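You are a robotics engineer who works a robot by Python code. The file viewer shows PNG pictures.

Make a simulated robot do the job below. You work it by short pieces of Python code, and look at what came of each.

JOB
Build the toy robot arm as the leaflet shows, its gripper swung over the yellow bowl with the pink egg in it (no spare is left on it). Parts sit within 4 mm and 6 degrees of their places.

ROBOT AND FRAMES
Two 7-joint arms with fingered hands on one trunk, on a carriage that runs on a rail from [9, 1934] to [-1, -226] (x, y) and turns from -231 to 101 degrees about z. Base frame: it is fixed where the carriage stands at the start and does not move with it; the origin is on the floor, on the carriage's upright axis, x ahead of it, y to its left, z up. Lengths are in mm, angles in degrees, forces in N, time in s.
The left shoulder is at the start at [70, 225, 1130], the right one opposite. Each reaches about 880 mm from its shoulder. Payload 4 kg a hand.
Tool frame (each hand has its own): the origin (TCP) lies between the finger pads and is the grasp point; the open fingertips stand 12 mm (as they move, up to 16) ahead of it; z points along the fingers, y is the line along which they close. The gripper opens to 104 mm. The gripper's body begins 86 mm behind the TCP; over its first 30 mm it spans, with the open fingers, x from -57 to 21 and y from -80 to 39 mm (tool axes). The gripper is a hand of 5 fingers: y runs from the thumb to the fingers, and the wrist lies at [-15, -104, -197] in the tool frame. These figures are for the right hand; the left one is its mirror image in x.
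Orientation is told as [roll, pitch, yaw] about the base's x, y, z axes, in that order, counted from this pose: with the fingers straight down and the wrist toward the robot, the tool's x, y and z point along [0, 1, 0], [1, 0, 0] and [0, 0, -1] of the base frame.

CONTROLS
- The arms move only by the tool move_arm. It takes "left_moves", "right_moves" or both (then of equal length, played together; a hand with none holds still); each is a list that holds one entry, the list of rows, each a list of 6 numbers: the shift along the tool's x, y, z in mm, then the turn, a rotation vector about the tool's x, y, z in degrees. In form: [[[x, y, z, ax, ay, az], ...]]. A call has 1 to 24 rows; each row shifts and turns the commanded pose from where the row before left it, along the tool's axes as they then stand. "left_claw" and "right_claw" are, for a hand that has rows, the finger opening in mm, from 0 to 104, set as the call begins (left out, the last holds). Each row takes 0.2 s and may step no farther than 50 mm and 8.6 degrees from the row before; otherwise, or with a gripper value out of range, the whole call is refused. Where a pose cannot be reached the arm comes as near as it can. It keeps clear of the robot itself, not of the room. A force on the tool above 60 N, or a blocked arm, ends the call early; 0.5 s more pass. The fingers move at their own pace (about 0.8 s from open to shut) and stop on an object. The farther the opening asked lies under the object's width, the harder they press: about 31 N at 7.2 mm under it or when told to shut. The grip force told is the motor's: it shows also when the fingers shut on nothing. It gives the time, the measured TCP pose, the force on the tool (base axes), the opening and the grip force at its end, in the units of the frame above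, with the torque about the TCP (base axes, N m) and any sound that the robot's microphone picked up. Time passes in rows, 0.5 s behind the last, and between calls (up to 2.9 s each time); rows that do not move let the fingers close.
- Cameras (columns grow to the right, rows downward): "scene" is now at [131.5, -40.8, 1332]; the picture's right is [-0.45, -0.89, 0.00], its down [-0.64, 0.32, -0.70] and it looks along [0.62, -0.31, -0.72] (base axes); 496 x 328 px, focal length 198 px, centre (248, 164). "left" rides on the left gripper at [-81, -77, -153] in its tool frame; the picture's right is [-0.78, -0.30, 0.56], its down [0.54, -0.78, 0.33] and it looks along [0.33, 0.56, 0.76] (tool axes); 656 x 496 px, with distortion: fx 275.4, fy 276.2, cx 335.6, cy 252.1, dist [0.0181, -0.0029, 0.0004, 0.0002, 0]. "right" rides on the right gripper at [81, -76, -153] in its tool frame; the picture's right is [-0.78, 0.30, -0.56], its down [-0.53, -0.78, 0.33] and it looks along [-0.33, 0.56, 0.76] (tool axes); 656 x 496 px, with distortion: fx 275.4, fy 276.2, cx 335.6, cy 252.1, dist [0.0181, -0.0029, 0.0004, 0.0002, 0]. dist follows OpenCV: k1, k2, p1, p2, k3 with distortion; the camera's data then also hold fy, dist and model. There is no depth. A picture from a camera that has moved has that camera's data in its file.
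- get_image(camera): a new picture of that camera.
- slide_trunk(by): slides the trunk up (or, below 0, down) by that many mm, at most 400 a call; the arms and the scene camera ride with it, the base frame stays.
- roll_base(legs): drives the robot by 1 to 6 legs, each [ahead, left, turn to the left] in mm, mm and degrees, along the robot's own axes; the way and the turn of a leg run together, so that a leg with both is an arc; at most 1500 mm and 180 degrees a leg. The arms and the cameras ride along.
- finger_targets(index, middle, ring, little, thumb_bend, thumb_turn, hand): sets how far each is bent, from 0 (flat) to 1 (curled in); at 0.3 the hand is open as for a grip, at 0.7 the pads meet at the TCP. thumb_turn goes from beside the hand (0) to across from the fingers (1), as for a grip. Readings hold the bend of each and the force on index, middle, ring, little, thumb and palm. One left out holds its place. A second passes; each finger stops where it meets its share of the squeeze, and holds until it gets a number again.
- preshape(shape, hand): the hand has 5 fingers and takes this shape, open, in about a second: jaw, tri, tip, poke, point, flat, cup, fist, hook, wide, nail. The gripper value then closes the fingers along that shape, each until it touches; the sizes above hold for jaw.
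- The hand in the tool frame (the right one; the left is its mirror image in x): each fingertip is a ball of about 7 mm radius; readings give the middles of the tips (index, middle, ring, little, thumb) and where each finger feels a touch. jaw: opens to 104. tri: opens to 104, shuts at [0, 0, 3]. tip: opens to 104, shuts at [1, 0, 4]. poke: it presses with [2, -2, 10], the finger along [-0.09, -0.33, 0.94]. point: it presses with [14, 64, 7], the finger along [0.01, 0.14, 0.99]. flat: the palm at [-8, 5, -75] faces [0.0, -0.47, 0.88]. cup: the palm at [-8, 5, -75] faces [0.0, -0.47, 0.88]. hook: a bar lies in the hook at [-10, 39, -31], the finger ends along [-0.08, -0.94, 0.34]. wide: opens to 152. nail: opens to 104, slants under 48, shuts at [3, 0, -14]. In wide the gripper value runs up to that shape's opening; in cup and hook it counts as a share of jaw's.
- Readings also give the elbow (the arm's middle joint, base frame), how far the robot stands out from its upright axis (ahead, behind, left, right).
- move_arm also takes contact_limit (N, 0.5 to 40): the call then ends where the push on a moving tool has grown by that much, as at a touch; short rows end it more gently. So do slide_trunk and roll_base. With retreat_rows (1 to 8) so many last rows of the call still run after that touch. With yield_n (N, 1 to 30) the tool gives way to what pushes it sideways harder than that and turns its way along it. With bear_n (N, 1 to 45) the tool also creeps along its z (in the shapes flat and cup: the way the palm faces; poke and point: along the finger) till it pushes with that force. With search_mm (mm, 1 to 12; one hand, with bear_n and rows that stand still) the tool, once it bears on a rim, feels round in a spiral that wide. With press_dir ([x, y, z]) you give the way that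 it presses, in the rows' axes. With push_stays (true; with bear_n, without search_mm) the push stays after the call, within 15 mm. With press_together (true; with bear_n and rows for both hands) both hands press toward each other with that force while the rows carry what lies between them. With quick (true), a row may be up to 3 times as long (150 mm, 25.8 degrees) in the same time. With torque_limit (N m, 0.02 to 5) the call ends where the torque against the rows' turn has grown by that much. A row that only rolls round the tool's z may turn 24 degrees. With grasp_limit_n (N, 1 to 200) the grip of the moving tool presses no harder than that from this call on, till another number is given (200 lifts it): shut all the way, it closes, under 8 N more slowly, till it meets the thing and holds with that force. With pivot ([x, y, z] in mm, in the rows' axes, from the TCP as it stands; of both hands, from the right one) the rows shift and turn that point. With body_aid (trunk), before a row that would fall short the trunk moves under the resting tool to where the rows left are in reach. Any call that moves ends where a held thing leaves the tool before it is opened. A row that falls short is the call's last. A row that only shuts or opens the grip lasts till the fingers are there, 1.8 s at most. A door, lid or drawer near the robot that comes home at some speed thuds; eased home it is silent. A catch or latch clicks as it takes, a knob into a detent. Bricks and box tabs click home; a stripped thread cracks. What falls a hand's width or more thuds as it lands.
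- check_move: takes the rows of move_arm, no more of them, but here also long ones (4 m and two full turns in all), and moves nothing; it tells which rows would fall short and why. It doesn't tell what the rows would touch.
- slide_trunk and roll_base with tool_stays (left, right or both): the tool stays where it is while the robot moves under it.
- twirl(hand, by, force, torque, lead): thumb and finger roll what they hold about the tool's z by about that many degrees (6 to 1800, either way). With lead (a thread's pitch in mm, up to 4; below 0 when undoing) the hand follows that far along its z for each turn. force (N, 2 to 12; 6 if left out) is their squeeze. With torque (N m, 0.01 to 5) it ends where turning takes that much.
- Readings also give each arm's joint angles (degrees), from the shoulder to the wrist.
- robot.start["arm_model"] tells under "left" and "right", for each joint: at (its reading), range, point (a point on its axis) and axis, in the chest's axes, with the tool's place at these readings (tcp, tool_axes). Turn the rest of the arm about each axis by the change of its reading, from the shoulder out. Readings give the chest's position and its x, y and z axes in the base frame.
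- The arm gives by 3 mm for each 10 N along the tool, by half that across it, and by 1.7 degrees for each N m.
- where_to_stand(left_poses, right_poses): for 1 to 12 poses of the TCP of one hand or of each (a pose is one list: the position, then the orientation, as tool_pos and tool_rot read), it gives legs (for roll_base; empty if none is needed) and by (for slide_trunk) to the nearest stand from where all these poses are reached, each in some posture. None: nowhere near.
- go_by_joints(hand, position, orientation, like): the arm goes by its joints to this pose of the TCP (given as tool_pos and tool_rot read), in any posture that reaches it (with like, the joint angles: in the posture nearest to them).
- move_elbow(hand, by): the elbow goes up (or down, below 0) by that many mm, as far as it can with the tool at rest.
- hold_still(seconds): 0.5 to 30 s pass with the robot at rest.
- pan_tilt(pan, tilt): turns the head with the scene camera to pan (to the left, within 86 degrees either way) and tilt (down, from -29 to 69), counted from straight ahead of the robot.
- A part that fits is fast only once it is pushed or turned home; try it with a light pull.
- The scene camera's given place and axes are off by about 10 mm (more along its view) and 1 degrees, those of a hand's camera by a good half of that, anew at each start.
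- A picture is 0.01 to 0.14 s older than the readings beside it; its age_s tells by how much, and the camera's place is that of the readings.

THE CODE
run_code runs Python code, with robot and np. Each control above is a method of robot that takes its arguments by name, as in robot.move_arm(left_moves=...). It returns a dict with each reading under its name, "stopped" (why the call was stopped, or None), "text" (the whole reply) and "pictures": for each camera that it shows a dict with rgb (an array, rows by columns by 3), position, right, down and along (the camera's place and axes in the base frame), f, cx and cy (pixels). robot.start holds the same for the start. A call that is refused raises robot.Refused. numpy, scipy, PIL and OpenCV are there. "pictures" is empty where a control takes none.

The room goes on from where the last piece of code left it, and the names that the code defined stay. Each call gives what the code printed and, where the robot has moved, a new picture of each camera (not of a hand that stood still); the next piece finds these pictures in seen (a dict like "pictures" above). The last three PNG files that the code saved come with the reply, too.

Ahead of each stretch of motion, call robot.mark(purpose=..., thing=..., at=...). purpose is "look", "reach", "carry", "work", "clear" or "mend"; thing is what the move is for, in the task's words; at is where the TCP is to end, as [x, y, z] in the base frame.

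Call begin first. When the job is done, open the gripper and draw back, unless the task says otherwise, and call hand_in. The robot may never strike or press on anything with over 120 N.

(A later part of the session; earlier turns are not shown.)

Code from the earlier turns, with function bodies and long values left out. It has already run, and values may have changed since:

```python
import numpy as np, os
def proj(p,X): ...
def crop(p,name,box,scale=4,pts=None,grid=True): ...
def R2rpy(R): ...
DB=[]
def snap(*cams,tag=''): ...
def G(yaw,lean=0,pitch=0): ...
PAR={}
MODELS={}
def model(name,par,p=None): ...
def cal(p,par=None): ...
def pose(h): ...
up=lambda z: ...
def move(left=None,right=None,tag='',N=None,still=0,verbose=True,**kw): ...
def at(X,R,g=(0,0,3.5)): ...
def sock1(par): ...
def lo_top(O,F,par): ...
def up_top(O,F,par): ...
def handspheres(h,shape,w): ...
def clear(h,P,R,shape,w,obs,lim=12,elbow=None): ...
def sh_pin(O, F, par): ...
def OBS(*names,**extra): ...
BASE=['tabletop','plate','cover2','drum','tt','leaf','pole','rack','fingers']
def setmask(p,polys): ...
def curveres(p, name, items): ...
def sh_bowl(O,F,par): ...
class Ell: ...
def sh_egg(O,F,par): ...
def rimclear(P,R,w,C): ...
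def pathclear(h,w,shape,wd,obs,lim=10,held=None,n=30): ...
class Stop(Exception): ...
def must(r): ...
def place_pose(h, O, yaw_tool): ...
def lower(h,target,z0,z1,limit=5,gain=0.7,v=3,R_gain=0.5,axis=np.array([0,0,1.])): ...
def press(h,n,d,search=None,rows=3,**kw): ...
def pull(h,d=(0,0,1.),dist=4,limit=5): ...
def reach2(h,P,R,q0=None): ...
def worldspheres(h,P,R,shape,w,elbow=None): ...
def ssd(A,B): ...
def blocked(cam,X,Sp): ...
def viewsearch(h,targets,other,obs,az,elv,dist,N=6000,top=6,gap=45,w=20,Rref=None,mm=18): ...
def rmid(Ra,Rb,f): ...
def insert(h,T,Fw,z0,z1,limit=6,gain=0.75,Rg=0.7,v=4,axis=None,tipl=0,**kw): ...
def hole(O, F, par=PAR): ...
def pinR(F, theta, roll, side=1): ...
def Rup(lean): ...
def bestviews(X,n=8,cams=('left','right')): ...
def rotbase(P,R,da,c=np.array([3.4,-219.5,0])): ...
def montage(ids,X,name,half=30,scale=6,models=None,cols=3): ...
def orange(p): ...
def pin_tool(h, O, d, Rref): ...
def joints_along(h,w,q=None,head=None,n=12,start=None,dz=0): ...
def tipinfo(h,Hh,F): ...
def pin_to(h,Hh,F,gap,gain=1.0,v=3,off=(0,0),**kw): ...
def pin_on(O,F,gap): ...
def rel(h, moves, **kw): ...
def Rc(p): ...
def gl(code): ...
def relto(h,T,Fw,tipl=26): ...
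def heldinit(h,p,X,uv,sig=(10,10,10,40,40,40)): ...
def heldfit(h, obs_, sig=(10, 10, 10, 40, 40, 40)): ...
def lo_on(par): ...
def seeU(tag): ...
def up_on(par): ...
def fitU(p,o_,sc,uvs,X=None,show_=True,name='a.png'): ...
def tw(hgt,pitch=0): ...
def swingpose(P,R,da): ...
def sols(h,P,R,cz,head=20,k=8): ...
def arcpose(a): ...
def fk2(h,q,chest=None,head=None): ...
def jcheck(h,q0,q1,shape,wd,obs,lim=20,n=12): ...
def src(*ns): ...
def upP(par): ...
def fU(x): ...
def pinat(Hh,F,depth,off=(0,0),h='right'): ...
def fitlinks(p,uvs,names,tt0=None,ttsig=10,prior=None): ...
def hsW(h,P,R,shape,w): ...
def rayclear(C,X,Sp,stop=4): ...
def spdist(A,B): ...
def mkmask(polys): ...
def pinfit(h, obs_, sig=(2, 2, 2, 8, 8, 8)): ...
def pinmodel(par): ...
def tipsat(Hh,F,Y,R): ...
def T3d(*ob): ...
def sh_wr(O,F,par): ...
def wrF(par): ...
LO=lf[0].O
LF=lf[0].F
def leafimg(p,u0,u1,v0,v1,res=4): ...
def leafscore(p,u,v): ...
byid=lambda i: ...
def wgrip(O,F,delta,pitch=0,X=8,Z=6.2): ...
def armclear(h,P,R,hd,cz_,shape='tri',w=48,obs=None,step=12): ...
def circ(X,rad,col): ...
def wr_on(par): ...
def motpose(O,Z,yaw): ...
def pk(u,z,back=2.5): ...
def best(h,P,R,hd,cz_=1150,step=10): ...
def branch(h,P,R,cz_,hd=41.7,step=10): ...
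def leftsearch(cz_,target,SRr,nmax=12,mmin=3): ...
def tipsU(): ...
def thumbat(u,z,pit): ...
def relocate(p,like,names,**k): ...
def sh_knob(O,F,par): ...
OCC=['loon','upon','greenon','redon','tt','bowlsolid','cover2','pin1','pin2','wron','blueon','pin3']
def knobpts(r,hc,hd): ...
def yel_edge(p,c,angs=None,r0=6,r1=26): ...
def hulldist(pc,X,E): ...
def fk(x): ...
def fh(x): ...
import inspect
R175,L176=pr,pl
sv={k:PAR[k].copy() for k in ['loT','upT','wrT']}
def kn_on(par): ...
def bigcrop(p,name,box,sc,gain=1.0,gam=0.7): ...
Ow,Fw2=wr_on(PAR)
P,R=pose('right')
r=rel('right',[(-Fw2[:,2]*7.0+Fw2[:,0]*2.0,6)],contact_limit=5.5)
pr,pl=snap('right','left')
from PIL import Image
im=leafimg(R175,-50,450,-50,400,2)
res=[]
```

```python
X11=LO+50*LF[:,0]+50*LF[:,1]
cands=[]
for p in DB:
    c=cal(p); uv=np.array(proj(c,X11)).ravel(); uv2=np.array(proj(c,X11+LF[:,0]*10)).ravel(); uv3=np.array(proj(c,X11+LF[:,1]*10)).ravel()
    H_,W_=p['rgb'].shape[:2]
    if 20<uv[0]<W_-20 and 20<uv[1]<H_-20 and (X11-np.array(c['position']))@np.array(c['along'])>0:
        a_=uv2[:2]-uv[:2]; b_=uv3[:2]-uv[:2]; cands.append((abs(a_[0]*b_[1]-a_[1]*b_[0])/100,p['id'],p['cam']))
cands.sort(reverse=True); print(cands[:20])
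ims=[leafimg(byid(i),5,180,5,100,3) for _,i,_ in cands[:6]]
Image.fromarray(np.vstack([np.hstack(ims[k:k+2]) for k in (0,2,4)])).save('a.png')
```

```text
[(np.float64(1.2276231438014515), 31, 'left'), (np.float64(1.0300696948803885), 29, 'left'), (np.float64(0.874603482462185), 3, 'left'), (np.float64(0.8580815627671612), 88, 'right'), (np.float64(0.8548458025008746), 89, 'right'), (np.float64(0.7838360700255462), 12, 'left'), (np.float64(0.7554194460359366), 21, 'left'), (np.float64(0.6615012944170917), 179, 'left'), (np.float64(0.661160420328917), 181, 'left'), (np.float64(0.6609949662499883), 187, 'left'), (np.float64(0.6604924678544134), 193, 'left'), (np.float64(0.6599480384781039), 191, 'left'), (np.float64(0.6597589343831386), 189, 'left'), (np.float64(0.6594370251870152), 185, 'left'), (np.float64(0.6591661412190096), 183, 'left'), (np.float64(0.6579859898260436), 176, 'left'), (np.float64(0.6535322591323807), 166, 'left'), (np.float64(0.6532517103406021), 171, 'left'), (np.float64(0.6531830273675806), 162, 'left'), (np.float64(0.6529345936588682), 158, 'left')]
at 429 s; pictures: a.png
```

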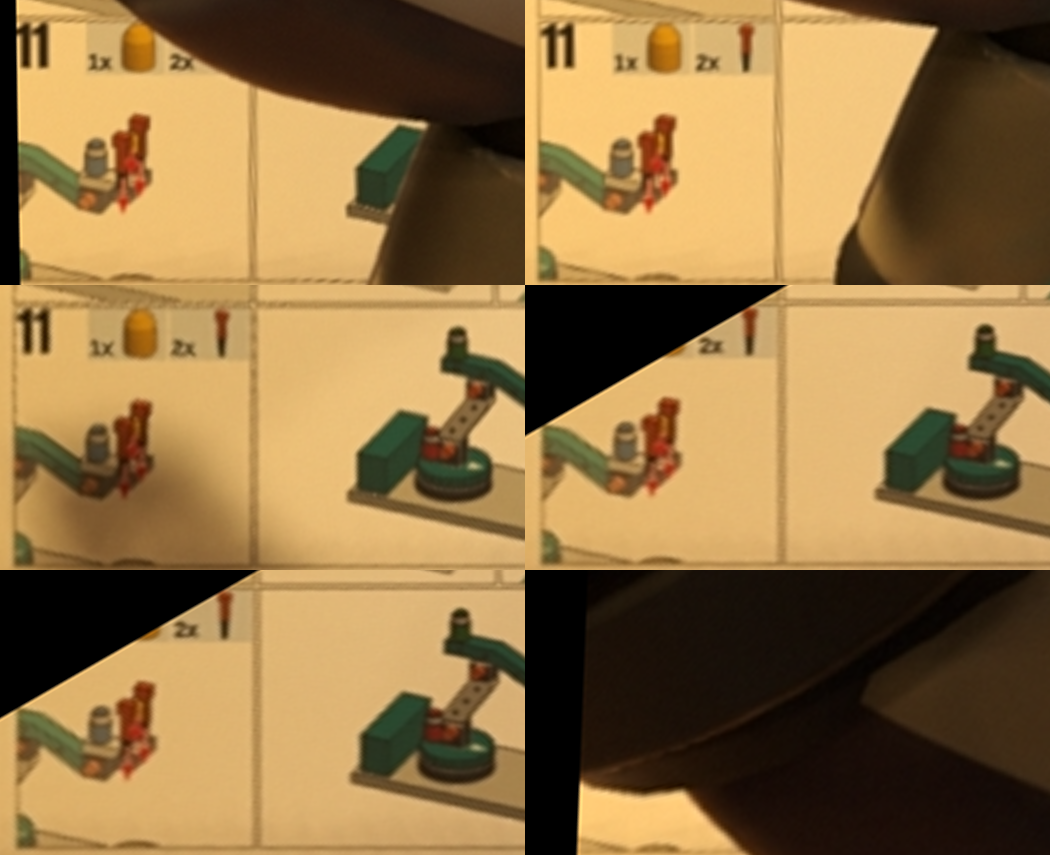

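```python
r=rel('right',[(-Fw2[:,2]*5.0+Fw2[:,0]*3.0,5)],contact_limit=4.5)
print(r['right_fingertips'],r.get('right_touch'))
pr,pl=snap('right','left')
bigcrop(pl,'a.png',(525,0,605,60),12,1.3)
crop(pl,'b.png',(300,0,656,330),3)
```

```text
>> ['heard: snap', "stopped in row 5 (right hand): the force on the tool changed by as much as was asked; the commanded pose now lies on the row's line, as far along as the tool got"]
t 430.2 stopped: stopped in row 5 (right hand): the force on the tool changed by as much as was asked; the commanded pose now lies on the row's line, as far along as the tool got chest [-0.8, -223.4, 1082.8] [-4.2, -220.5, 41.7]
right [735.3, -508.6, 984.5] [5.7, 3.1, 12.3] F [0.4, 0.2, 3.5] M [0.02, -0.01, 0.04] w 10.4 gf 14.5 tri ff [7.6, 8.3, 0.0, 0.0, 14.1, 0.0] 
   q [49.3, 115.3, -53.1, 85.7, 108.4, -55.9, 6.5] el [339.8, -641.3, 1176.1]
   tips [8.4, 11.4, 3.7] [0.6, -13.7, 4.5]
[[8.4, 11.4, 3.7], [-8.8, 13.1, 3.8], [-25.1, -4.6, -65.9], [-36.4, -6.2, -70.9], [0.6, -13.7, 4.5]] [[5.2, 7.9, 4.5], [-6.6, 8.8, 5.3], None, None, [0.5, -8.2, 2.8]]
at 430 s; pictures: scene, a.png, b.png
```

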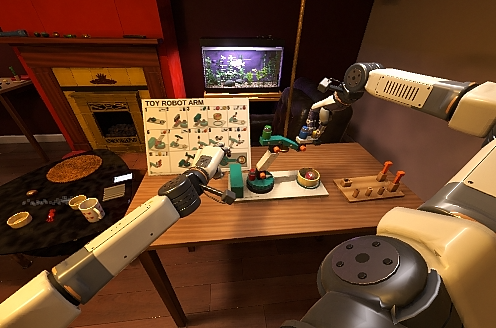

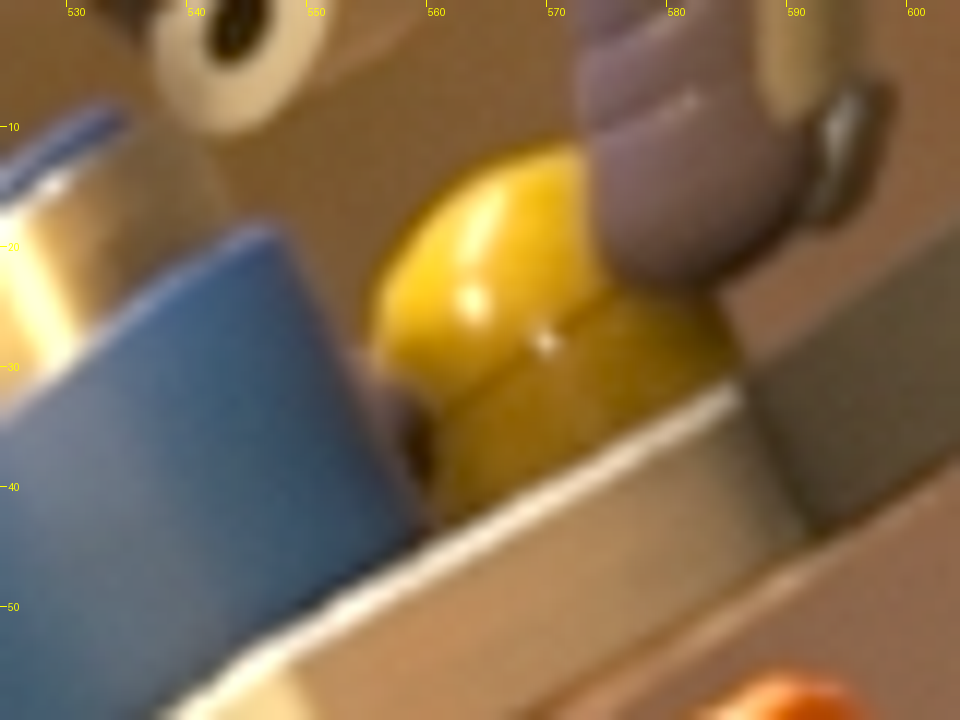

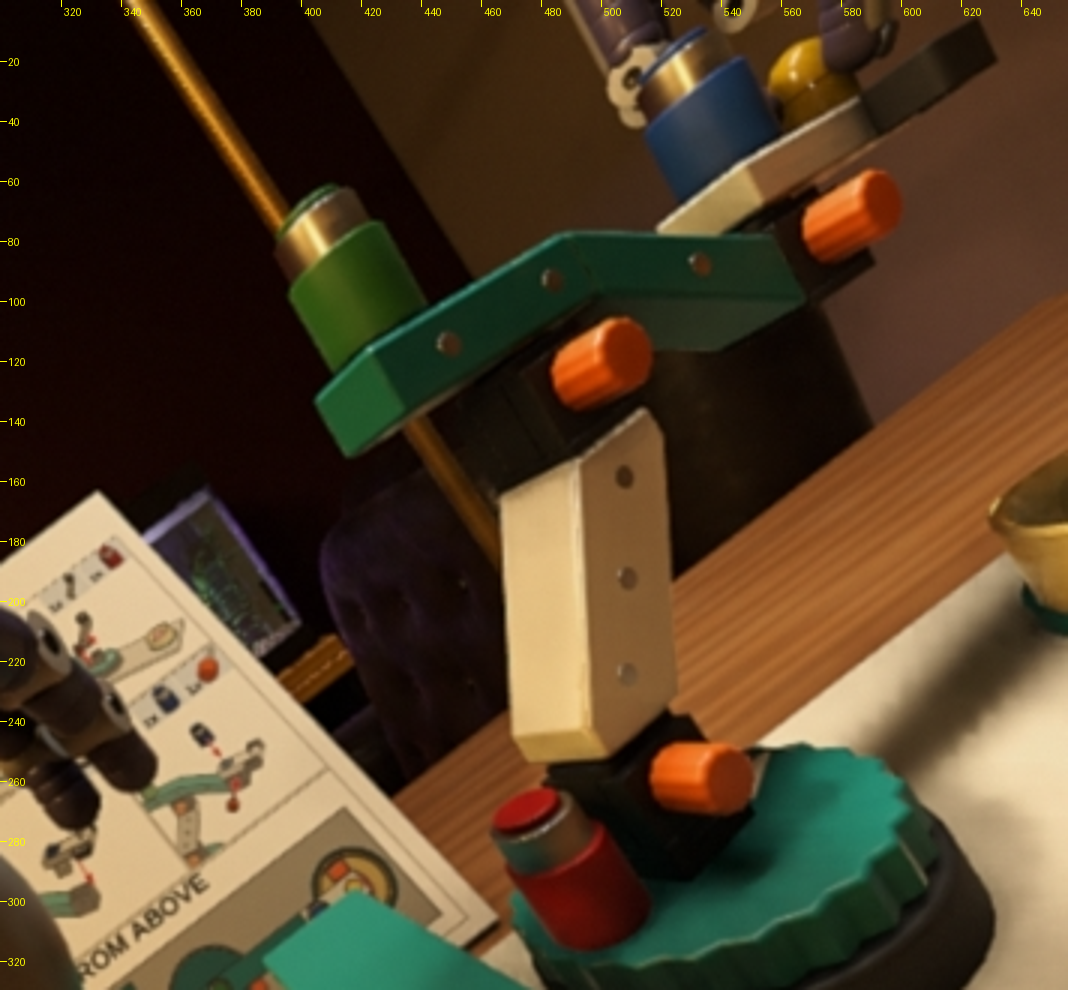

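```python
Lsn,Rsn=pl,pr
r=rel('right',[(Fw2[:,2]*7.0-Fw2[:,0]*2.5,3)])
r=rel('right',[(Fw2[:,2]*5.0-Fw2[:,0]*2.0,4)],contact_limit=2.5)
pr,pl=snap('right','left')
bigcrop(pl,'a.png',(525,0,605,60),12,1.3)
crop(pl,'b.png',(300,0,656,330),3)
```

```text
>> []
t 431.2 stopped: None chest [-0.9, -222.1, 1083.9] [-4.2, -220.6, 41.6]
right [736.5, -507.6, 989.5] [5.7, 3.0, 12.2] F [-0.5, -0.7, 1.3] M [-0.02, -0.02, 0.02] w 10.6 gf 9.5 tri ff [5.8, 7.4, 0.0, 0.0, 9.5, 0.1] 
   q [48.9, 115.3, -51.9, 85.8, 107.9, -56.7, 7.1] el [340.7, -639.9, 1176.3]
   tips [8.3, 11.7, 3.8] [0.6, -13.7, 4.5]
  >> []
t 432.4 stopped: None chest [-0.6, -222.1, 1083.9] [-4.2, -220.5, 41.7]
right [736.0, -505.3, 995.4] [5.6, 3.1, 12.2] F [-0.3, 0.3, -1.2] M [-0.03, 0.01, 0.01] w 10.6 gf 10.2 tri ff [5.8, 7.2, 0.0, 0.0, 8.9, 0.1] 
   q [48.6, 115.2, -50.7, 85.6, 107.8, -57.6, 7.4] el [340.2, -640.3, 1178.3]
   tips [8.3, 11.7, 3.8] [0.6, -13.7, 4.5]
at 432 s; pictures: scene, right, a.png, b.png
```

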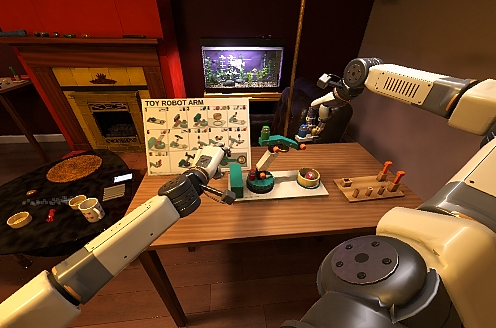

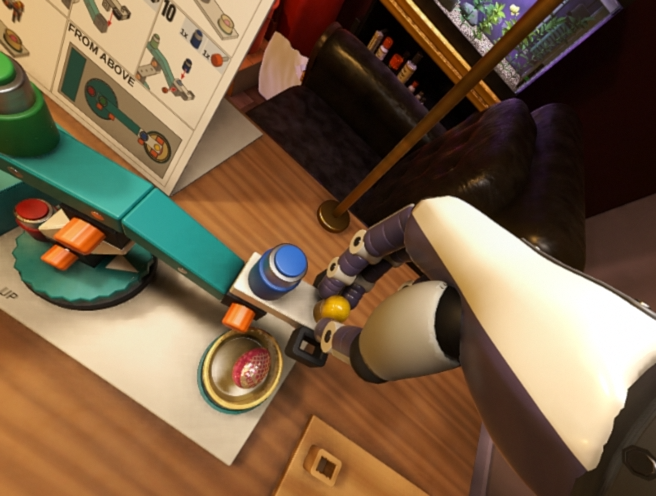

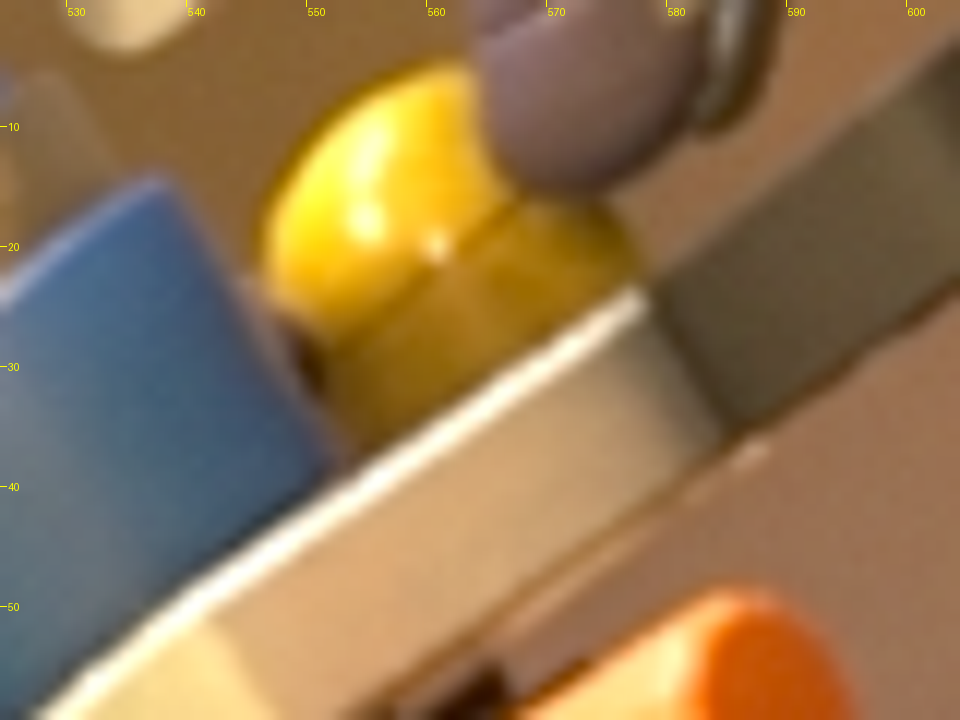

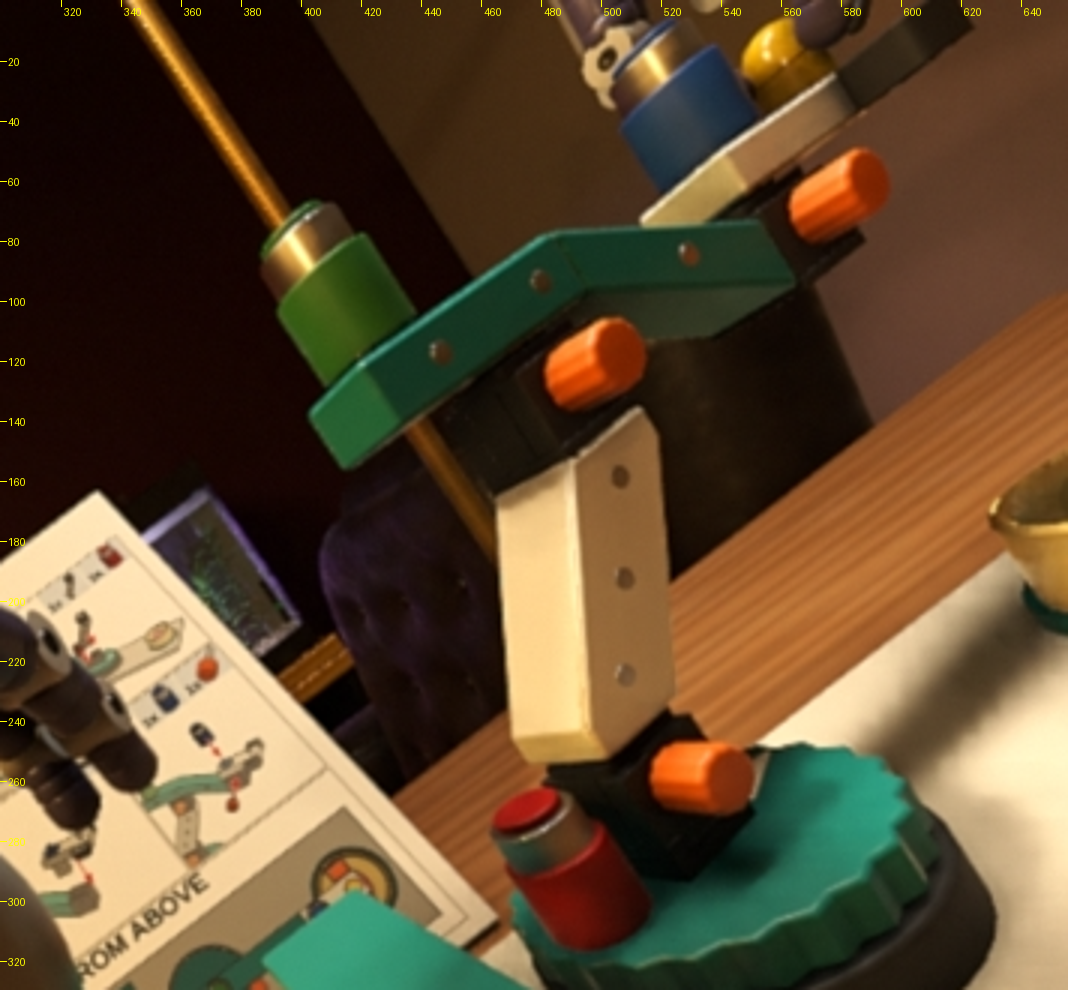

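```python
import linecache,re
ks=sorted([k for k in linecache.cache if re.match(r'code\d+',k)],key=lambda k:int(k[4:]))
print(ks[0],ks[-1],len(ks))
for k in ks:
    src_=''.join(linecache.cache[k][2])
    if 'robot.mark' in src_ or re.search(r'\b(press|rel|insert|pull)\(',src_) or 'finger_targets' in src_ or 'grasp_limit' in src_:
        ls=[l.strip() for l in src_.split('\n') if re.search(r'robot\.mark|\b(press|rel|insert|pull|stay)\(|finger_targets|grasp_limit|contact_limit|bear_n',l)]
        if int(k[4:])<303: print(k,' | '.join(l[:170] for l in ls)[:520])
```

```text
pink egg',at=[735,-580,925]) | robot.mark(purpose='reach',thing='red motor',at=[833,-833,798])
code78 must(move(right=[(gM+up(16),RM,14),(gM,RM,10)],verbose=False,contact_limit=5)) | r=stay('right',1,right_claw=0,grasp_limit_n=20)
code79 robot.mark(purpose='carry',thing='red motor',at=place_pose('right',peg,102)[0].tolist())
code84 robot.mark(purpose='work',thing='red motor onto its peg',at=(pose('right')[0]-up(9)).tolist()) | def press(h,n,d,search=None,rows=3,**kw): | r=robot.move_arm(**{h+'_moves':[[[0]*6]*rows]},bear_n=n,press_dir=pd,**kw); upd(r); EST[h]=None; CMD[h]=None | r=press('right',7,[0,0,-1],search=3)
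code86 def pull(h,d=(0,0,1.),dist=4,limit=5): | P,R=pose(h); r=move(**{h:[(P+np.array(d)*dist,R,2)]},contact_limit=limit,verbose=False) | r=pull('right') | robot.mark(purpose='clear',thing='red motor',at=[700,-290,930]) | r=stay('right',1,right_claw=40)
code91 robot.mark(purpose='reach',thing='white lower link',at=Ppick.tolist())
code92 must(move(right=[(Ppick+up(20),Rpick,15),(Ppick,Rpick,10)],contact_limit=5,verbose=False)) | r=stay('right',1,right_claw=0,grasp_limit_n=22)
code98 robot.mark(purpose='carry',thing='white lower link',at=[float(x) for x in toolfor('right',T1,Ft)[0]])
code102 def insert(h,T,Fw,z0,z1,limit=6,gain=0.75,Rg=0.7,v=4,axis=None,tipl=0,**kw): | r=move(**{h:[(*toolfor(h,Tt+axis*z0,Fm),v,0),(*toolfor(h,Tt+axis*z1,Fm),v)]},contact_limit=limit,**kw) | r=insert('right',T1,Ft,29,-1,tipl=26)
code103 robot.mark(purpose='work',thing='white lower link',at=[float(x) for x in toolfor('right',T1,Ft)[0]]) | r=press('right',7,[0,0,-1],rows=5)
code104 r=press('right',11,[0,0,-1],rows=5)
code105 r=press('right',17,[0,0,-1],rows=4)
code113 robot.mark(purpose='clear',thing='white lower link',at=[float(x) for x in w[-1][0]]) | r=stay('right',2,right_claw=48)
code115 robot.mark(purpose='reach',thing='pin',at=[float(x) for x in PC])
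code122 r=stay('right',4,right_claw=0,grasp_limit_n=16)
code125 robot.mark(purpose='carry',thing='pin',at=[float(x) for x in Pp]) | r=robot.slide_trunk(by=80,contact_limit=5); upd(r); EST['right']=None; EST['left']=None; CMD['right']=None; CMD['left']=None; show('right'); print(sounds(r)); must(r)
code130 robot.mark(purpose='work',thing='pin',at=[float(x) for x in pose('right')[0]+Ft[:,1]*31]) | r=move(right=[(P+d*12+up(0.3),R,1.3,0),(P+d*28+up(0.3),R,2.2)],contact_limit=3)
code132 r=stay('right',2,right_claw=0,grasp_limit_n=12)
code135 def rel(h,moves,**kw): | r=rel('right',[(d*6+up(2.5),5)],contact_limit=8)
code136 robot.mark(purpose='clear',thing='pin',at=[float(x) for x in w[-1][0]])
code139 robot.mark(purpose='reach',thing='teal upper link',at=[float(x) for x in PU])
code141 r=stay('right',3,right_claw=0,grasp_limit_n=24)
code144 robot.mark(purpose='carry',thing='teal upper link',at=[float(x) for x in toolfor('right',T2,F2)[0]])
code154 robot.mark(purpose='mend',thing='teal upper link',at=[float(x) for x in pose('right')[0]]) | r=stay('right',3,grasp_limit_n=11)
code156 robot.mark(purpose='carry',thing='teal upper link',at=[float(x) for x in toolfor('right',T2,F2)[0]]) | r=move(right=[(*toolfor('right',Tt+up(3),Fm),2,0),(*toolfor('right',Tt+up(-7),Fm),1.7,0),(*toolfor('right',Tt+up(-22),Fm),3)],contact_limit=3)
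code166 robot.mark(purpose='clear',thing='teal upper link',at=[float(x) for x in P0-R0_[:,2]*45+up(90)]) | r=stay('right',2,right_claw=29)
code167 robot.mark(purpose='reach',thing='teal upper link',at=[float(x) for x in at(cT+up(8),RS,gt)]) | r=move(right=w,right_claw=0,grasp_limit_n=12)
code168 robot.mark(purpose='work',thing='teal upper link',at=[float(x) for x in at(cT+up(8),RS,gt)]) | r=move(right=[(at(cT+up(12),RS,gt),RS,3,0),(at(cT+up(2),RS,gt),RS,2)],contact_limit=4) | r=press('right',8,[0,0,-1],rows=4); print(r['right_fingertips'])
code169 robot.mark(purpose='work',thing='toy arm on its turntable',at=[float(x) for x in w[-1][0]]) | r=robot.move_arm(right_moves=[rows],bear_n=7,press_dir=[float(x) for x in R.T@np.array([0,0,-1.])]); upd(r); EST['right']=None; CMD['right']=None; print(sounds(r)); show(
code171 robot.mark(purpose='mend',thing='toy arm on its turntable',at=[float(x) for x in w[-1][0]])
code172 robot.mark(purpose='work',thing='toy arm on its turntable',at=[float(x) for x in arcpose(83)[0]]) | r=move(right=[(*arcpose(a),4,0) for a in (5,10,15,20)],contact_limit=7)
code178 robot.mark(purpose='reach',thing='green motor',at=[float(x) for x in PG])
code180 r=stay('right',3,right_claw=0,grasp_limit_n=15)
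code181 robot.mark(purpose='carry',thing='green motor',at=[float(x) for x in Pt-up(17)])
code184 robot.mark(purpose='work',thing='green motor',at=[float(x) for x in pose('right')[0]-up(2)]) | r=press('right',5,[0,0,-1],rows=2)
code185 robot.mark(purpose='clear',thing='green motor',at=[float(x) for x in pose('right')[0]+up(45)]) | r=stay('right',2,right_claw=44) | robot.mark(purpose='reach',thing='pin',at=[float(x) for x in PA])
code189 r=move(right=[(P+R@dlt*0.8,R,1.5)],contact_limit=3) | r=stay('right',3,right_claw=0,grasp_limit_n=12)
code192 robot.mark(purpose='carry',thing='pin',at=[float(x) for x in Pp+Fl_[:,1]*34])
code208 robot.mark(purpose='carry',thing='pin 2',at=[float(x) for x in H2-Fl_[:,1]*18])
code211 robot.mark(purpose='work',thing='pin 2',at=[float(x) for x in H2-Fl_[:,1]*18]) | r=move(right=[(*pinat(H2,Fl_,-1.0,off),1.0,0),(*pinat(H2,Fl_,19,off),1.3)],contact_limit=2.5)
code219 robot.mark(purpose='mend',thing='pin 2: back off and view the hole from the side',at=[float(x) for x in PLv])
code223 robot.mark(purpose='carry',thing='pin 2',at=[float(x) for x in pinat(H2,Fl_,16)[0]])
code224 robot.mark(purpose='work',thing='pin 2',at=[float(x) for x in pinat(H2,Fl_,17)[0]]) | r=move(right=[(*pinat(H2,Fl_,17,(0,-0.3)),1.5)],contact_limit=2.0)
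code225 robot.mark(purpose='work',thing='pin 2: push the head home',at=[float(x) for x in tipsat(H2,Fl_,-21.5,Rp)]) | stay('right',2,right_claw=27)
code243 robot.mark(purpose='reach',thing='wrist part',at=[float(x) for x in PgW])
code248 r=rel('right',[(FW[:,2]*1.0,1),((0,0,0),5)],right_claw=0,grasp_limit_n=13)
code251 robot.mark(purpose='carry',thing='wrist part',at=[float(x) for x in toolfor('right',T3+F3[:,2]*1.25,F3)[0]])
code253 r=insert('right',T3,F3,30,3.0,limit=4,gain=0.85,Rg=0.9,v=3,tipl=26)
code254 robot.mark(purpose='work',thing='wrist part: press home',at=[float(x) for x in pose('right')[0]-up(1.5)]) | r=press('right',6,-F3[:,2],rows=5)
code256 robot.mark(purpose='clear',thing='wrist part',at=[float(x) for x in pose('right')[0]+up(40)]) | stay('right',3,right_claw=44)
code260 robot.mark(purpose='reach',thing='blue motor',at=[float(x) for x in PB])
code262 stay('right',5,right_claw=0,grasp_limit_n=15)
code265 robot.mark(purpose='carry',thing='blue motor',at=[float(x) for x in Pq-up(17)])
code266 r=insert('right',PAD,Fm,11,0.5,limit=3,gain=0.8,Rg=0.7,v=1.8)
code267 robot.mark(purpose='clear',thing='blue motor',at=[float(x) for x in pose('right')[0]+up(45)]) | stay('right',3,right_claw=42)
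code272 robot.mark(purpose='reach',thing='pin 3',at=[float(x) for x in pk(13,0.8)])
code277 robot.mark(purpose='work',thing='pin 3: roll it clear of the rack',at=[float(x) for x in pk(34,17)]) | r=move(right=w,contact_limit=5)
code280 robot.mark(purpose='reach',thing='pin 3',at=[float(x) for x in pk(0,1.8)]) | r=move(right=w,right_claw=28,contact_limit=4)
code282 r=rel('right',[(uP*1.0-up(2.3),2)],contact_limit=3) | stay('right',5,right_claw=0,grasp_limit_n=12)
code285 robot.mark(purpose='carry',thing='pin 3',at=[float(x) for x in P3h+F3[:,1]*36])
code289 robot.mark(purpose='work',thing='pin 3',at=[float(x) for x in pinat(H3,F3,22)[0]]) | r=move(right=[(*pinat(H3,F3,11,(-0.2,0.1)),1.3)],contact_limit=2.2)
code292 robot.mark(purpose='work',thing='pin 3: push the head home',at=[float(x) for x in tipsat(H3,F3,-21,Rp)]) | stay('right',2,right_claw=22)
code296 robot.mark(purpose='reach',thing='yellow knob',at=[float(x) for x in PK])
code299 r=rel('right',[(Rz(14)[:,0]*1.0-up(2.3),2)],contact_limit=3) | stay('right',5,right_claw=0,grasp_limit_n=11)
at 432 s; pictures: none, as the robot has not moved
```

```python
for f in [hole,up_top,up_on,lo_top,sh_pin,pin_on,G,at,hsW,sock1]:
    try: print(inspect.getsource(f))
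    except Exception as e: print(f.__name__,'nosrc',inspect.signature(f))
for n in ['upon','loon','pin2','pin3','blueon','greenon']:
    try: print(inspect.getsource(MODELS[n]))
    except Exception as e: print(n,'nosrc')
Ou,Fu=up_on(PAR); T3=up_top(Ou,Fu,PAR); H3=hole(T3,Fu); print(T3,H3)
for n in ['upon','pin3','blueon','wron','knobon']:
    for o in model(n,PAR):
        if getattr(o,'planes',None):
            V=(o.verts()-T3)@Fu; print(n,np.round(V.min(0),1),np.round(V.max(0),1))
```

```text
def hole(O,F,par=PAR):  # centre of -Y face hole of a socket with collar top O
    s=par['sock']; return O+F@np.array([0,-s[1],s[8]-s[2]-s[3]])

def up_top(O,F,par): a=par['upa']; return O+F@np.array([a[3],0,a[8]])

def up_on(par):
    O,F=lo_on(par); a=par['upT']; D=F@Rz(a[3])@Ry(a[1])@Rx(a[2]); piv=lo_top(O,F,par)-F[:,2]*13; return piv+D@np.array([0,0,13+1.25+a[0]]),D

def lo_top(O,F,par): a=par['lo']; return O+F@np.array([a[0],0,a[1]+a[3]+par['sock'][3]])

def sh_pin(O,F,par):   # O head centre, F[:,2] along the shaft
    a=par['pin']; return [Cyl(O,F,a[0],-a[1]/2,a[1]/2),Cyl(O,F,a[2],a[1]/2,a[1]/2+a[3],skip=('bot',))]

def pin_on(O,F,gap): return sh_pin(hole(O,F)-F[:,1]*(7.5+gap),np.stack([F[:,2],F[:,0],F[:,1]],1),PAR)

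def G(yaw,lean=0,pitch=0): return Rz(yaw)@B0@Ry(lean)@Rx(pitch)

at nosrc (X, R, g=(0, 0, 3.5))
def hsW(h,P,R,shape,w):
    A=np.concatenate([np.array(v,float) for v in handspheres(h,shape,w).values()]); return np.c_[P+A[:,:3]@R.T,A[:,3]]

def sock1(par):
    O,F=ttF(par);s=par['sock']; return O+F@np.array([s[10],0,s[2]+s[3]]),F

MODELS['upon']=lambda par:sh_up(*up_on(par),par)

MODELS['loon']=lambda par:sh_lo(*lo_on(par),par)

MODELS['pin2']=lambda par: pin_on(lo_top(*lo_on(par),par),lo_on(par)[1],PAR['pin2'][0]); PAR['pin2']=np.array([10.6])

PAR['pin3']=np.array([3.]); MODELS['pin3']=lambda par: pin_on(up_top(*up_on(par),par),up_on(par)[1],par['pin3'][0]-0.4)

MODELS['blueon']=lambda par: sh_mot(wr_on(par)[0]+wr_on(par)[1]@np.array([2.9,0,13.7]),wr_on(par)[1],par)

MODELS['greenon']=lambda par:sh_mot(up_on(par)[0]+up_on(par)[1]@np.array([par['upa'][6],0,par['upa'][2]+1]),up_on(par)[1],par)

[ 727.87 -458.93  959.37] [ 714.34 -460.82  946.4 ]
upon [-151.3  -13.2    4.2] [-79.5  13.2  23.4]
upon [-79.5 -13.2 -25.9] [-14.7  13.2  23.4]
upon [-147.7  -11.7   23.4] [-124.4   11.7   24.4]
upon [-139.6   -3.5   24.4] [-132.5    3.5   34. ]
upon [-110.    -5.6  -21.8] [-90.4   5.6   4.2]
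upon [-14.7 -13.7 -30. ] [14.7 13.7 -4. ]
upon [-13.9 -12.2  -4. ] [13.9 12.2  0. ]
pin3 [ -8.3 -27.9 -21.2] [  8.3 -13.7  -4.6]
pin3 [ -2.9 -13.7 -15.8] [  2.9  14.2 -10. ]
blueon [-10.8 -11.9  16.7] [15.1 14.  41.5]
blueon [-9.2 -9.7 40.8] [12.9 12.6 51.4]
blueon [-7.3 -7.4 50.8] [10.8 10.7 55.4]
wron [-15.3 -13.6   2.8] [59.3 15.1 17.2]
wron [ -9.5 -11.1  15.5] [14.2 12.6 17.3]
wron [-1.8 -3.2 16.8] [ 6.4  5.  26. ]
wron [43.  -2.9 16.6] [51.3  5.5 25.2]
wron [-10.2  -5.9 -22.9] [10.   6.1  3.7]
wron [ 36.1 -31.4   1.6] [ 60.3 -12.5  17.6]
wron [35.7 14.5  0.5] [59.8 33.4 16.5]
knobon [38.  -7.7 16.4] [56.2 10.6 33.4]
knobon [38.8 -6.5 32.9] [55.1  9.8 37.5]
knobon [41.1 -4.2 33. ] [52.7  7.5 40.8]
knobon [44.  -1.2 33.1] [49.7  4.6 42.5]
at 432 s; pictures: none, as the robot has not moved
```

```python
PAR['knobm'][2:]=[8.9,12,12.5]
for k in sv: pass
OCC=OCC+['knobon'] if 'knobon' not in OCC else OCC
obsP=OBS(*BASE,'loon','upon','greenon','redon','bowlsolid','pin2','wron','blueon','pin3','knobon')
print(list(obsP.keys()))
hs=handspheres('right','tri',42)
for k,v in hs.items(): print(k,np.round(np.array(v,float),0).tolist() if len(v)<14 else len(v))
C3=T3+Fu@np.array([0,-7.1,-12.9])
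yawT=np.degrees(np.arctan2(Fu[1,0],Fu[0,0]))+90
for lean in (-30,-15,0,15,30):
  for pit in (-10,0,10):
    R=G(yawT,lean,pit); P=at(C3,R,(0,0,3.5))
    print(lean,pit,[(round(d,1),k,n) for d,k,n in clear('right',P,R,'tri',42,obsP,9)],'|',[(round(d,1),k,n) for d,k,n in clear('right',P,R,'tri',70,obsP,9)])
```

```text
['tabletop', 'plate', 'cover2', 'drum', 'tt', 'leaf', 'pole', 'rack', 'fingers', 'loon', 'upon', 'greenon', 'redon', 'bowlsolid', 'pin2', 'wron', 'blueon', 'pin3', 'knobon']
index 15
middle 15
ring 16
little 16
thumb 16
palm 28
wrist [[-15.0, -66.0, -146.0, 36.0], [-15.0, -85.0, -172.0, 38.0], [-15.0, -104.0, -197.0, 40.0], [-15.0, -104.0, -197.0, 56.0]]
cam [[85.0, -84.0, -164.0, 22.0], [85.0, -84.0, -164.0, 9.0], [78.0, -84.0, -164.0, 9.0], [71.0, -83.0, -164.0, 9.0], [65.0, -83.0, -164.0, 9.0], [58.0, -83.0, -164.0, 9.0], [51.0, -82.0, -164.0, 9.0], [44.0, -82.0, -165.0, 9.0], [37.0, -81.0, -165.0, 9.0], [30.0, -81.0, -165.0, 9.0], [24.0, -81.0, -165.0, 9.0], [17.0, -80.0, -165.0, 9.0], [10.0, -80.0, -165.0, 9.0]]
-30 -10 [(-12.9, 'ring', 'blueon'), (-10.6, 'little', 'blueon'), (-0.1, 'thumb', 'pin3'), (0.1, 'index', 'upon'), (0.5, 'middle', 'upon'), (1.7, 'middle', 'wron'), (2.5, 'ring', 'wron'), (2.8, 'index', 'pin3'), (3.0, 'middle', 'pin3'), (3.3, 'index', 'wron'), (7.1, 'middle', 'blueon')] | [(-12.9, 'ring', 'blueon'), (-10.6, 'little', 'blueon'), (2.5, 'ring', 'wron')]
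-30 0 [(-13.8, 'ring', 'blueon'), (-11.4, 'little', 'blueon'), (0.2, 'thumb', 'pin3'), (0.4, 'index', 'upon'), (0.8, 'middle', 'upon'), (1.5, 'ring', 'wron'), (2.4, 'index', 'pin3'), (2.6, 'middle', 'pin3'), (4.6, 'middle', 'wron'), (7.6, 'index', 'wron')] | [(-13.8, 'ring', 'blueon'), (-11.4, 'little', 'blueon'), (1.5, 'ring', 'wron')]
-30 10 [(-13.7, 'ring', 'blueon'), (-12.0, 'little', 'blueon'), (-0.5, 'thumb', 'pin3'), (-0.1, 'index', 'upon'), (0.3, 'middle', 'upon'), (1.4, 'ring', 'wron'), (3.1, 'index', 'pin3'), (3.3, 'middle', 'pin3'), (7.9, 'middle', 'wron'), (8.3, 'index', 'wron')] | [(-13.7, 'ring', 'blueon'), (-12.0, 'little', 'blueon'), (1.4, 'ring', 'wron')]
-15 -10 [(-10.9, 'ring', 'blueon'), (-0.2, 'middle', 'blueon'), (-0.1, 'little', 'blueon'), (-0.1, 'thumb', 'pin3'), (0.1, 'index', 'upon'), (0.5, 'middle', 'upon'), (1.7, 'middle', 'wron'), (2.1, 'index', 'wron'), (2.8, 'index', 'pin3'), (2.8, 'ring', 'wron'), (3.0, 'middle', 'pin3')] | [(-10.9, 'ring', 'blueon'), (-0.1, 'little', 'blueon'), (2.8, 'ring', 'wron'), (2.9, 'middle', 'blueon')]
-15 0 [(-11.0, 'ring', 'blueon'), (-1.6, 'little', 'blueon'), (0.1, 'thumb', 'pin3'), (0.4, 'index', 'upon'), (0.8, 'middle', 'upon'), (1.8, 'ring', 'wron'), (2.4, 'index', 'pin3'), (2.6, 'middle', 'pin3'), (5.2, 'middle', 'wron'), (6.0, 'index', 'wron'), (6.8, 'middle', 'blueon')] | [(-11.0, 'ring', 'blueon'), (-1.6, 'little', 'blueon'), (1.8, 'ring', 'wron'), (8.9, 'middle', 'blueon')]
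-15 10 [(-11.4, 'ring', 'blueon'), (-2.8, 'little', 'blueon'), (-0.5, 'thumb', 'pin3'), (-0.1, 'index', 'upon'), (0.3, 'middle', 'upon'), (1.7, 'ring', 'wron'), (3.1, 'index', 'pin3'), (3.3, 'middle', 'pin3'), (8.2, 'index', 'wron'), (8.3, 'middle', 'wron')] | [(-11.4, 'ring', 'blueon'), (-2.8, 'little', 'blueon'), (1.7, 'ring', 'wron')]
0 -10 [(-4.5, 'little', 'knobon'), (-3.9, 'middle', 'blueon'), (-0.8, 'index', 'blueon'), (-0.1, 'thumb', 'pin3'), (0.1, 'index', 'upon'), (0.5, 'middle', 'upon'), (0.8, 'ring', 'blueon'), (1.8, 'index', 'wron'), (2.1, 'middle', 'wron'), (2.7, 'index', 'pin3'), (3.0, 'middle', 'pin3'), (5.7, 'ring', 'knobon'), (5.7, 'ring', 'wron'), (6.0, 'little', 'wron')] | [(-4.5, 'little', 'knobon'), (-1.4, 'middle', 'blueon'), (0.8, 'ring', 'blueon'), (2.0, 'index', 'blueon'), (5.7, 'ring', 'knobon'), (5.7, 'ring', 'wron'), (6.0, 'little', 'wron')]
0 0 [(-3.3, 'little', 'knobon'), (0.1, 'thumb', 'pin3'), (0.4, 'index', 'upon'), (0.5, 'ring', 'blueon'), (0.8, 'middle', 'upon'), (2.3, 'index', 'pin3'), (2.6, 'middle', 'pin3'), (2.7, 'ring', 'wron'), (3.8, 'middle', 'blueon'), (5.3, 'index', 'wron'), (6.1, 'little', 'wron'), (6.3, 'index', 'blueon'), (6.3, 'middle', 'wron'), (6.4, 'ring', 'knobon')] | [(-3.3, 'little', 'knobon'), (0.5, 'ring', 'blueon'), (2.7, 'ring', 'wron'), (5.6, 'middle', 'blueon'), (6.1, 'little', 'wron'), (6.4, 'ring', 'knobon'), (8.3, 'index', 'blueon')]
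0 10 [(-1.4, 'little', 'knobon'), (-0.5, 'thumb', 'pin3'), (-0.1, 'index', 'upon'), (0.1, 'ring', 'blueon'), (0.2, 'middle', 'upon'), (0.3, 'ring', 'wron'), (3.1, 'index', 'pin3'), (3.3, 'middle', 'pin3'), (4.4, 'little', 'wron'), (7.4, 'ring', 'knobon'), (8.2, 'index', 'wron'), (8.4, 'middle', 'wron')] | [(-1.4, 'little', 'knobon'), (0.1, 'ring', 'blueon'), (0.3, 'ring', 'wron'), (4.4, 'little', 'wron'), (7.4, 'ring', 'knobon')]
15 -10 [(-10.4, 'little', 'knobon'), (-6.8, 'little', 'wron'), (-5.7, 'ring', 'knobon'), (-5.6, 'index', 'blueon'), (-2.4, 'ring', 'wron'), (-0.1, 'thumb', 'pin3'), (0.2, 'index', 'upon'), (0.5, 'middle', 'upon'), (1.1, 'index', 'wron'), (2.7, 'index', 'pin3'), (3.0, 'middle', 'pin3'), (3.2, 'middle', 'wron'), (5.5, 'middle', 'blueon')] | [(-10.4, 'little', 'knobon'), (-6.8, 'little', 'wron'), (-5.7, 'ring', 'knobon'), (-2.6, 'index', 'blueon'), (-2.4, 'ring', 'wron'), (7.4, 'middle', 'blueon')]
15 0 [(-10.7, 'little', 'knobon'), (-7.1, 'little', 'wron'), (-5.7, 'ring', 'wron'), (-3.5, 'ring', 'knobon'), (0.1, 'thumb', 'pin3'), (0.5, 'index', 'upon'), (0.8, 'middle', 'upon'), (2.3, 'index', 'pin3'), (2.6, 'middle', 'pin3'), (3.0, 'index', 'blueon'), (4.9, 'index', 'wron'), (7.1, 'middle', 'wron'), (9.0, 'palm', 'blueon')] | [(-10.7, 'little', 'knobon'), (-7.1, 'little', 'wron'), (-5.7, 'ring', 'wron'), (-3.5, 'ring', 'knobon'), (5.4, 'index', 'blueon'), (9.0, 'palm', 'blueon')]
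15 10 [(-11.1, 'little', 'knobon'), (-7.4, 'little', 'wron'), (-6.6, 'ring', 'wron'), (-3.7, 'ring', 'knobon'), (-0.5, 'thumb', 'pin3'), (-0.1, 'index', 'upon'), (0.2, 'middle', 'upon'), (3.1, 'index', 'pin3'), (3.3, 'middle', 'pin3'), (8.2, 'index', 'wron'), (8.4, 'middle', 'wron')] | [(-11.1, 'little', 'knobon'), (-7.4, 'little', 'wron'), (-6.6, 'ring', 'wron'), (-3.7, 'ring', 'knobon')]
30 -10 [(-12.4, 'ring', 'wron'), (-11.3, 'little', 'wron'), (-10.2, 'ring', 'knobon'), (-4.7, 'little', 'knobon'), (-0.1, 'thumb', 'pin3'), (0.2, 'index', 'upon'), (0.4, 'middle', 'wron'), (0.5, 'middle', 'upon'), (0.9, 'index', 'wron'), (1.5, 'middle', 'knobon'), (2.7, 'index', 'pin3'), (3.0, 'index', 'blueon'), (3.0, 'middle', 'pin3')] | [(-12.4, 'ring', 'wron'), (-11.3, 'little', 'wron'), (-10.2, 'ring', 'knobon'), (-4.7, 'little', 'knobon'), (3.4, 'middle', 'knobon'), (3.8, 'middle', 'wron'), (6.5, 'index', 'blueon')]
30 0 [(-13.3, 'ring', 'wron'), (-11.7, 'little', 'wron'), (-7.5, 'ring', 'knobon'), (-5.9, 'little', 'knobon'), (0.1, 'thumb', 'pin3'), (0.5, 'index', 'upon'), (0.6, 'middle', 'wron'), (0.8, 'middle', 'upon'), (2.3, 'index', 'pin3'), (2.6, 'middle', 'pin3'), (4.0, 'index', 'wron'), (8.5, 'palm', 'knobon'), (8.8, 'index', 'blueon'), (8.9, 'middle', 'knobon')] | [(-13.3, 'ring', 'wron'), (-11.7, 'little', 'wron'), (-7.5, 'ring', 'knobon'), (-5.9, 'little', 'knobon'), (4.5, 'middle', 'wron'), (8.5, 'palm', 'knobon')]
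30 10 [(-14.9, 'ring', 'wron'), (-13.0, 'little', 'wron'), (-12.9, 'ring', 'knobon'), (-7.2, 'little', 'knobon'), (-0.5, 'thumb', 'pin3'), (-0.1, 'index', 'upon'), (0.2, 'middle', 'upon'), (2.9, 'middle', 'wron'), (3.0, 'index', 'pin3'), (3.4, 'middle', 'pin3'), (7.6, 'index', 'wron')] | [(-14.9, 'ring', 'wron'), (-13.0, 'little', 'wron'), (-12.9, 'ring', 'knobon'), (-7.2, 'little', 'knobon'), (6.7, 'middle', 'wron')]
at 432 s; pictures: none, as the robot has not moved
```

```python
if 'hs0' not in globals(): hs0=handspheres
def handspheres(h,shape,w):
    if shape=='mix':
        a=dict(hs0(h,'tri',w)); b=hs0(h,'jaw',104); a['ring']=b['ring']; a['little']=b['little']; return a
    return hs0(h,shape,w)
for lean in (-15,-8,0,8,15):
  for pit in (0,6,12):
    R=G(yawT,lean,pit); P=at(C3,R,(0,0,3.5))
    print(lean,pit,[(round(d,1),k,n) for d,k,n in clear('right',P,R,'mix',42,obsP,12) if not (n in('pin3','upon') and k in('thumb','index','middle'))],'|',[(round(d,1),k,n) for d,k,n in clear('right',P,R,'mix',70,obsP,12)])
print(np.round(np.array(hs0('right','jaw',104)['little']),0).tolist())
print(np.round(np.array(hs0('right','tri',42)['index']),0).tolist())
print(np.round(np.array(hs0('right','tri',42)['thumb']),0).tolist())
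```

```text
-15 0 [(5.2, 'middle', 'wron'), (6.0, 'index', 'wron'), (6.8, 'middle', 'blueon'), (9.6, 'ring', 'blueon')] | [(8.9, 'middle', 'blueon'), (9.6, 'ring', 'blueon')]
-15 6 [(7.6, 'middle', 'wron'), (8.5, 'index', 'wron'), (11.7, 'middle', 'blueon')] | []
-15 12 [(8.1, 'index', 'wron'), (8.1, 'middle', 'wron')] | []
-8 0 [(4.1, 'middle', 'blueon'), (5.5, 'index', 'wron'), (5.7, 'middle', 'wron'), (9.6, 'palm', 'blueon'), (10.9, 'ring', 'blueon'), (11.8, 'index', 'blueon')] | [(6.2, 'middle', 'blueon'), (9.6, 'palm', 'blueon'), (10.9, 'ring', 'blueon')]
-8 6 [(8.0, 'index', 'wron'), (8.2, 'middle', 'wron'), (9.5, 'middle', 'blueon'), (10.6, 'palm', 'blueon')] | [(10.6, 'palm', 'blueon'), (11.2, 'middle', 'blueon')]
-8 12 [(8.0, 'index', 'wron'), (8.2, 'middle', 'wron')] | []
0 0 [(3.8, 'middle', 'blueon'), (5.3, 'index', 'wron'), (6.3, 'index', 'blueon'), (6.3, 'middle', 'wron'), (9.0, 'palm', 'blueon')] | [(5.6, 'middle', 'blueon'), (8.3, 'index', 'blueon'), (9.0, 'palm', 'blueon')]
0 6 [(7.5, 'index', 'wron'), (8.7, 'middle', 'wron'), (9.4, 'middle', 'blueon'), (9.5, 'palm', 'blueon'), (11.5, 'index', 'blueon')] | [(9.5, 'palm', 'blueon'), (10.8, 'middle', 'blueon')]
0 12 [(8.0, 'index', 'wron'), (8.2, 'middle', 'wron'), (11.5, 'thumb', 'blueon')] | [(11.7, 'thumb', 'blueon')]
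8 0 [(3.2, 'index', 'blueon'), (5.2, 'index', 'wron'), (6.6, 'middle', 'blueon'), (6.8, 'middle', 'wron'), (9.2, 'palm', 'blueon')] | [(5.4, 'index', 'blueon'), (8.5, 'middle', 'blueon'), (9.2, 'palm', 'blueon')]
8 6 [(7.1, 'index', 'wron'), (8.7, 'index', 'blueon'), (8.7, 'middle', 'wron'), (9.8, 'palm', 'blueon'), (11.9, 'middle', 'blueon')] | [(9.8, 'palm', 'blueon'), (10.6, 'index', 'blueon')]
8 12 [(8.0, 'index', 'wron'), (8.2, 'middle', 'wron'), (12.0, 'thumb', 'blueon')] | []
15 0 [(3.0, 'index', 'blueon'), (4.9, 'index', 'wron'), (7.1, 'middle', 'wron'), (9.0, 'palm', 'blueon'), (9.0, 'ring', 'wron'), (11.2, 'middle', 'blueon')] | [(5.4, 'index', 'blueon'), (9.0, 'palm', 'blueon'), (9.0, 'ring', 'wron')]
15 6 [(6.9, 'index', 'wron'), (8.5, 'index', 'blueon'), (8.7, 'middle', 'wron'), (9.4, 'ring', 'wron'), (9.9, 'palm', 'blueon')] | [(9.4, 'ring', 'wron'), (9.9, 'palm', 'blueon'), (10.5, 'index', 'blueon')]
15 12 [(8.0, 'index', 'wron'), (8.2, 'middle', 'wron'), (10.6, 'ring', 'wron')] | [(10.6, 'ring', 'wron')]
[[-42.0, 59.0, -15.0, 7.0], [-43.0, 60.0, -21.0, 7.0], [-43.0, 60.0, -27.0, 7.0], [-44.0, 61.0, -33.0, 8.0], [-44.0, 61.0, -39.0, 8.0], [-45.0, 62.0, -45.0, 8.0], [-45.0, 62.0, -45.0, 8.0], [-45.0, 57.0, -49.0, 8.0], [-45.0, 52.0, -54.0, 8.0], [-46.0, 48.0, -58.0, 8.0], [-46.0, 43.0, -62.0, 8.0], [-46.0, 39.0, -66.0, 8.0], [-46.0, 34.0, -71.0, 9.0], [-46.0, 30.0, -75.0, 9.0], [-47.0, 25.0, -79.0, 9.0], [-47.0, 21.0, -84.0, 9.0], [-47.0, 16.0, -88.0, 9.0]]
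[[9.0, 28.0, 4.0, 7.0], [9.0, 31.0, -4.0, 8.0], [9.0, 34.0, -12.0, 8.0], [9.0, 34.0, -12.0, 8.0], [9.0, 37.0, -19.0, 8.0], [9.0, 39.0, -26.0, 9.0], [9.0, 42.0, -33.0, 9.0], [9.0, 42.0, -33.0, 9.0], [9.0, 39.0, -40.0, 9.0], [9.0, 37.0, -46.0, 9.0], [9.0, 35.0, -53.0, 9.0], [9.0, 32.0, -60.0, 10.0], [9.0, 30.0, -67.0, 10.0], [9.0, 27.0, -73.0, 10.0], [9.0, 25.0, -80.0, 10.0]]
[[0.0, -29.0, 2.0, 8.0], [0.0, -32.0, -4.0, 9.0], [0.0, -35.0, -11.0, 9.0], [0.0, -37.0, -18.0, 10.0], [0.0, -37.0, -18.0, 10.0], [-0.0, -39.0, -25.0, 10.0], [-1.0, -40.0, -32.0, 11.0], [-2.0, -42.0, -40.0, 12.0], [-2.0, -44.0, -47.0, 12.0], [-2.0, -44.0, -47.0, 12.0], [-3.0, -43.0, -56.0, 14.0], [-3.0, -43.0, -66.0, 16.0], [-4.0, -42.0, -75.0, 18.0], [-4.0, -42.0, -75.0, 18.0], [-4.0, -39.0, -88.0, 16.0], [-5.0, -36.0, -100.0, 15.0]]
at 432 s; pictures: none, as the robot has not moved
```

```python
for k in sv: pass
# neutral toy pose = fit from R193/L193 (current PAR)
R3p=G(yawT,-3,9); P3p=at(C3,R3p,(0,0,3.5))
P,R=pose('right'); print(P,P3p,R2rpy(R),R2rpy(R3p))
w=[(P-up(3.5),R,2)]
w3=[(P3p+Fu[:,0]*10+up(44),rmid(R,R3p,0.7),10,14),(P3p+up(12),R3p,9,0),(P3p,R3p,4)]
pathclear('right',w3,'mix',78,obsP,14,n=40)
joints_along('right',w3,n=4)
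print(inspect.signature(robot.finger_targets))
```

```text
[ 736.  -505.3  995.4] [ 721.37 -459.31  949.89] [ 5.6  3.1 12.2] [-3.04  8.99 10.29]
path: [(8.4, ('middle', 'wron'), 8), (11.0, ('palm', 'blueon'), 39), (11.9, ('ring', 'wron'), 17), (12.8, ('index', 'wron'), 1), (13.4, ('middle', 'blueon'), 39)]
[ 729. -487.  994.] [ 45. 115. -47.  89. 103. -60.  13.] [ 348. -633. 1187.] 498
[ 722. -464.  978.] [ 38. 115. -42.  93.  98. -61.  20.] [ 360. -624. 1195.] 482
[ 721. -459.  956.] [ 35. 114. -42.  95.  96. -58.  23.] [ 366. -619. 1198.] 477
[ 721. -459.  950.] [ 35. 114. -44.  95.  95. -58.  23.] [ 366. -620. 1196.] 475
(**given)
at 432 s; pictures: none, as the robot has not moved
```

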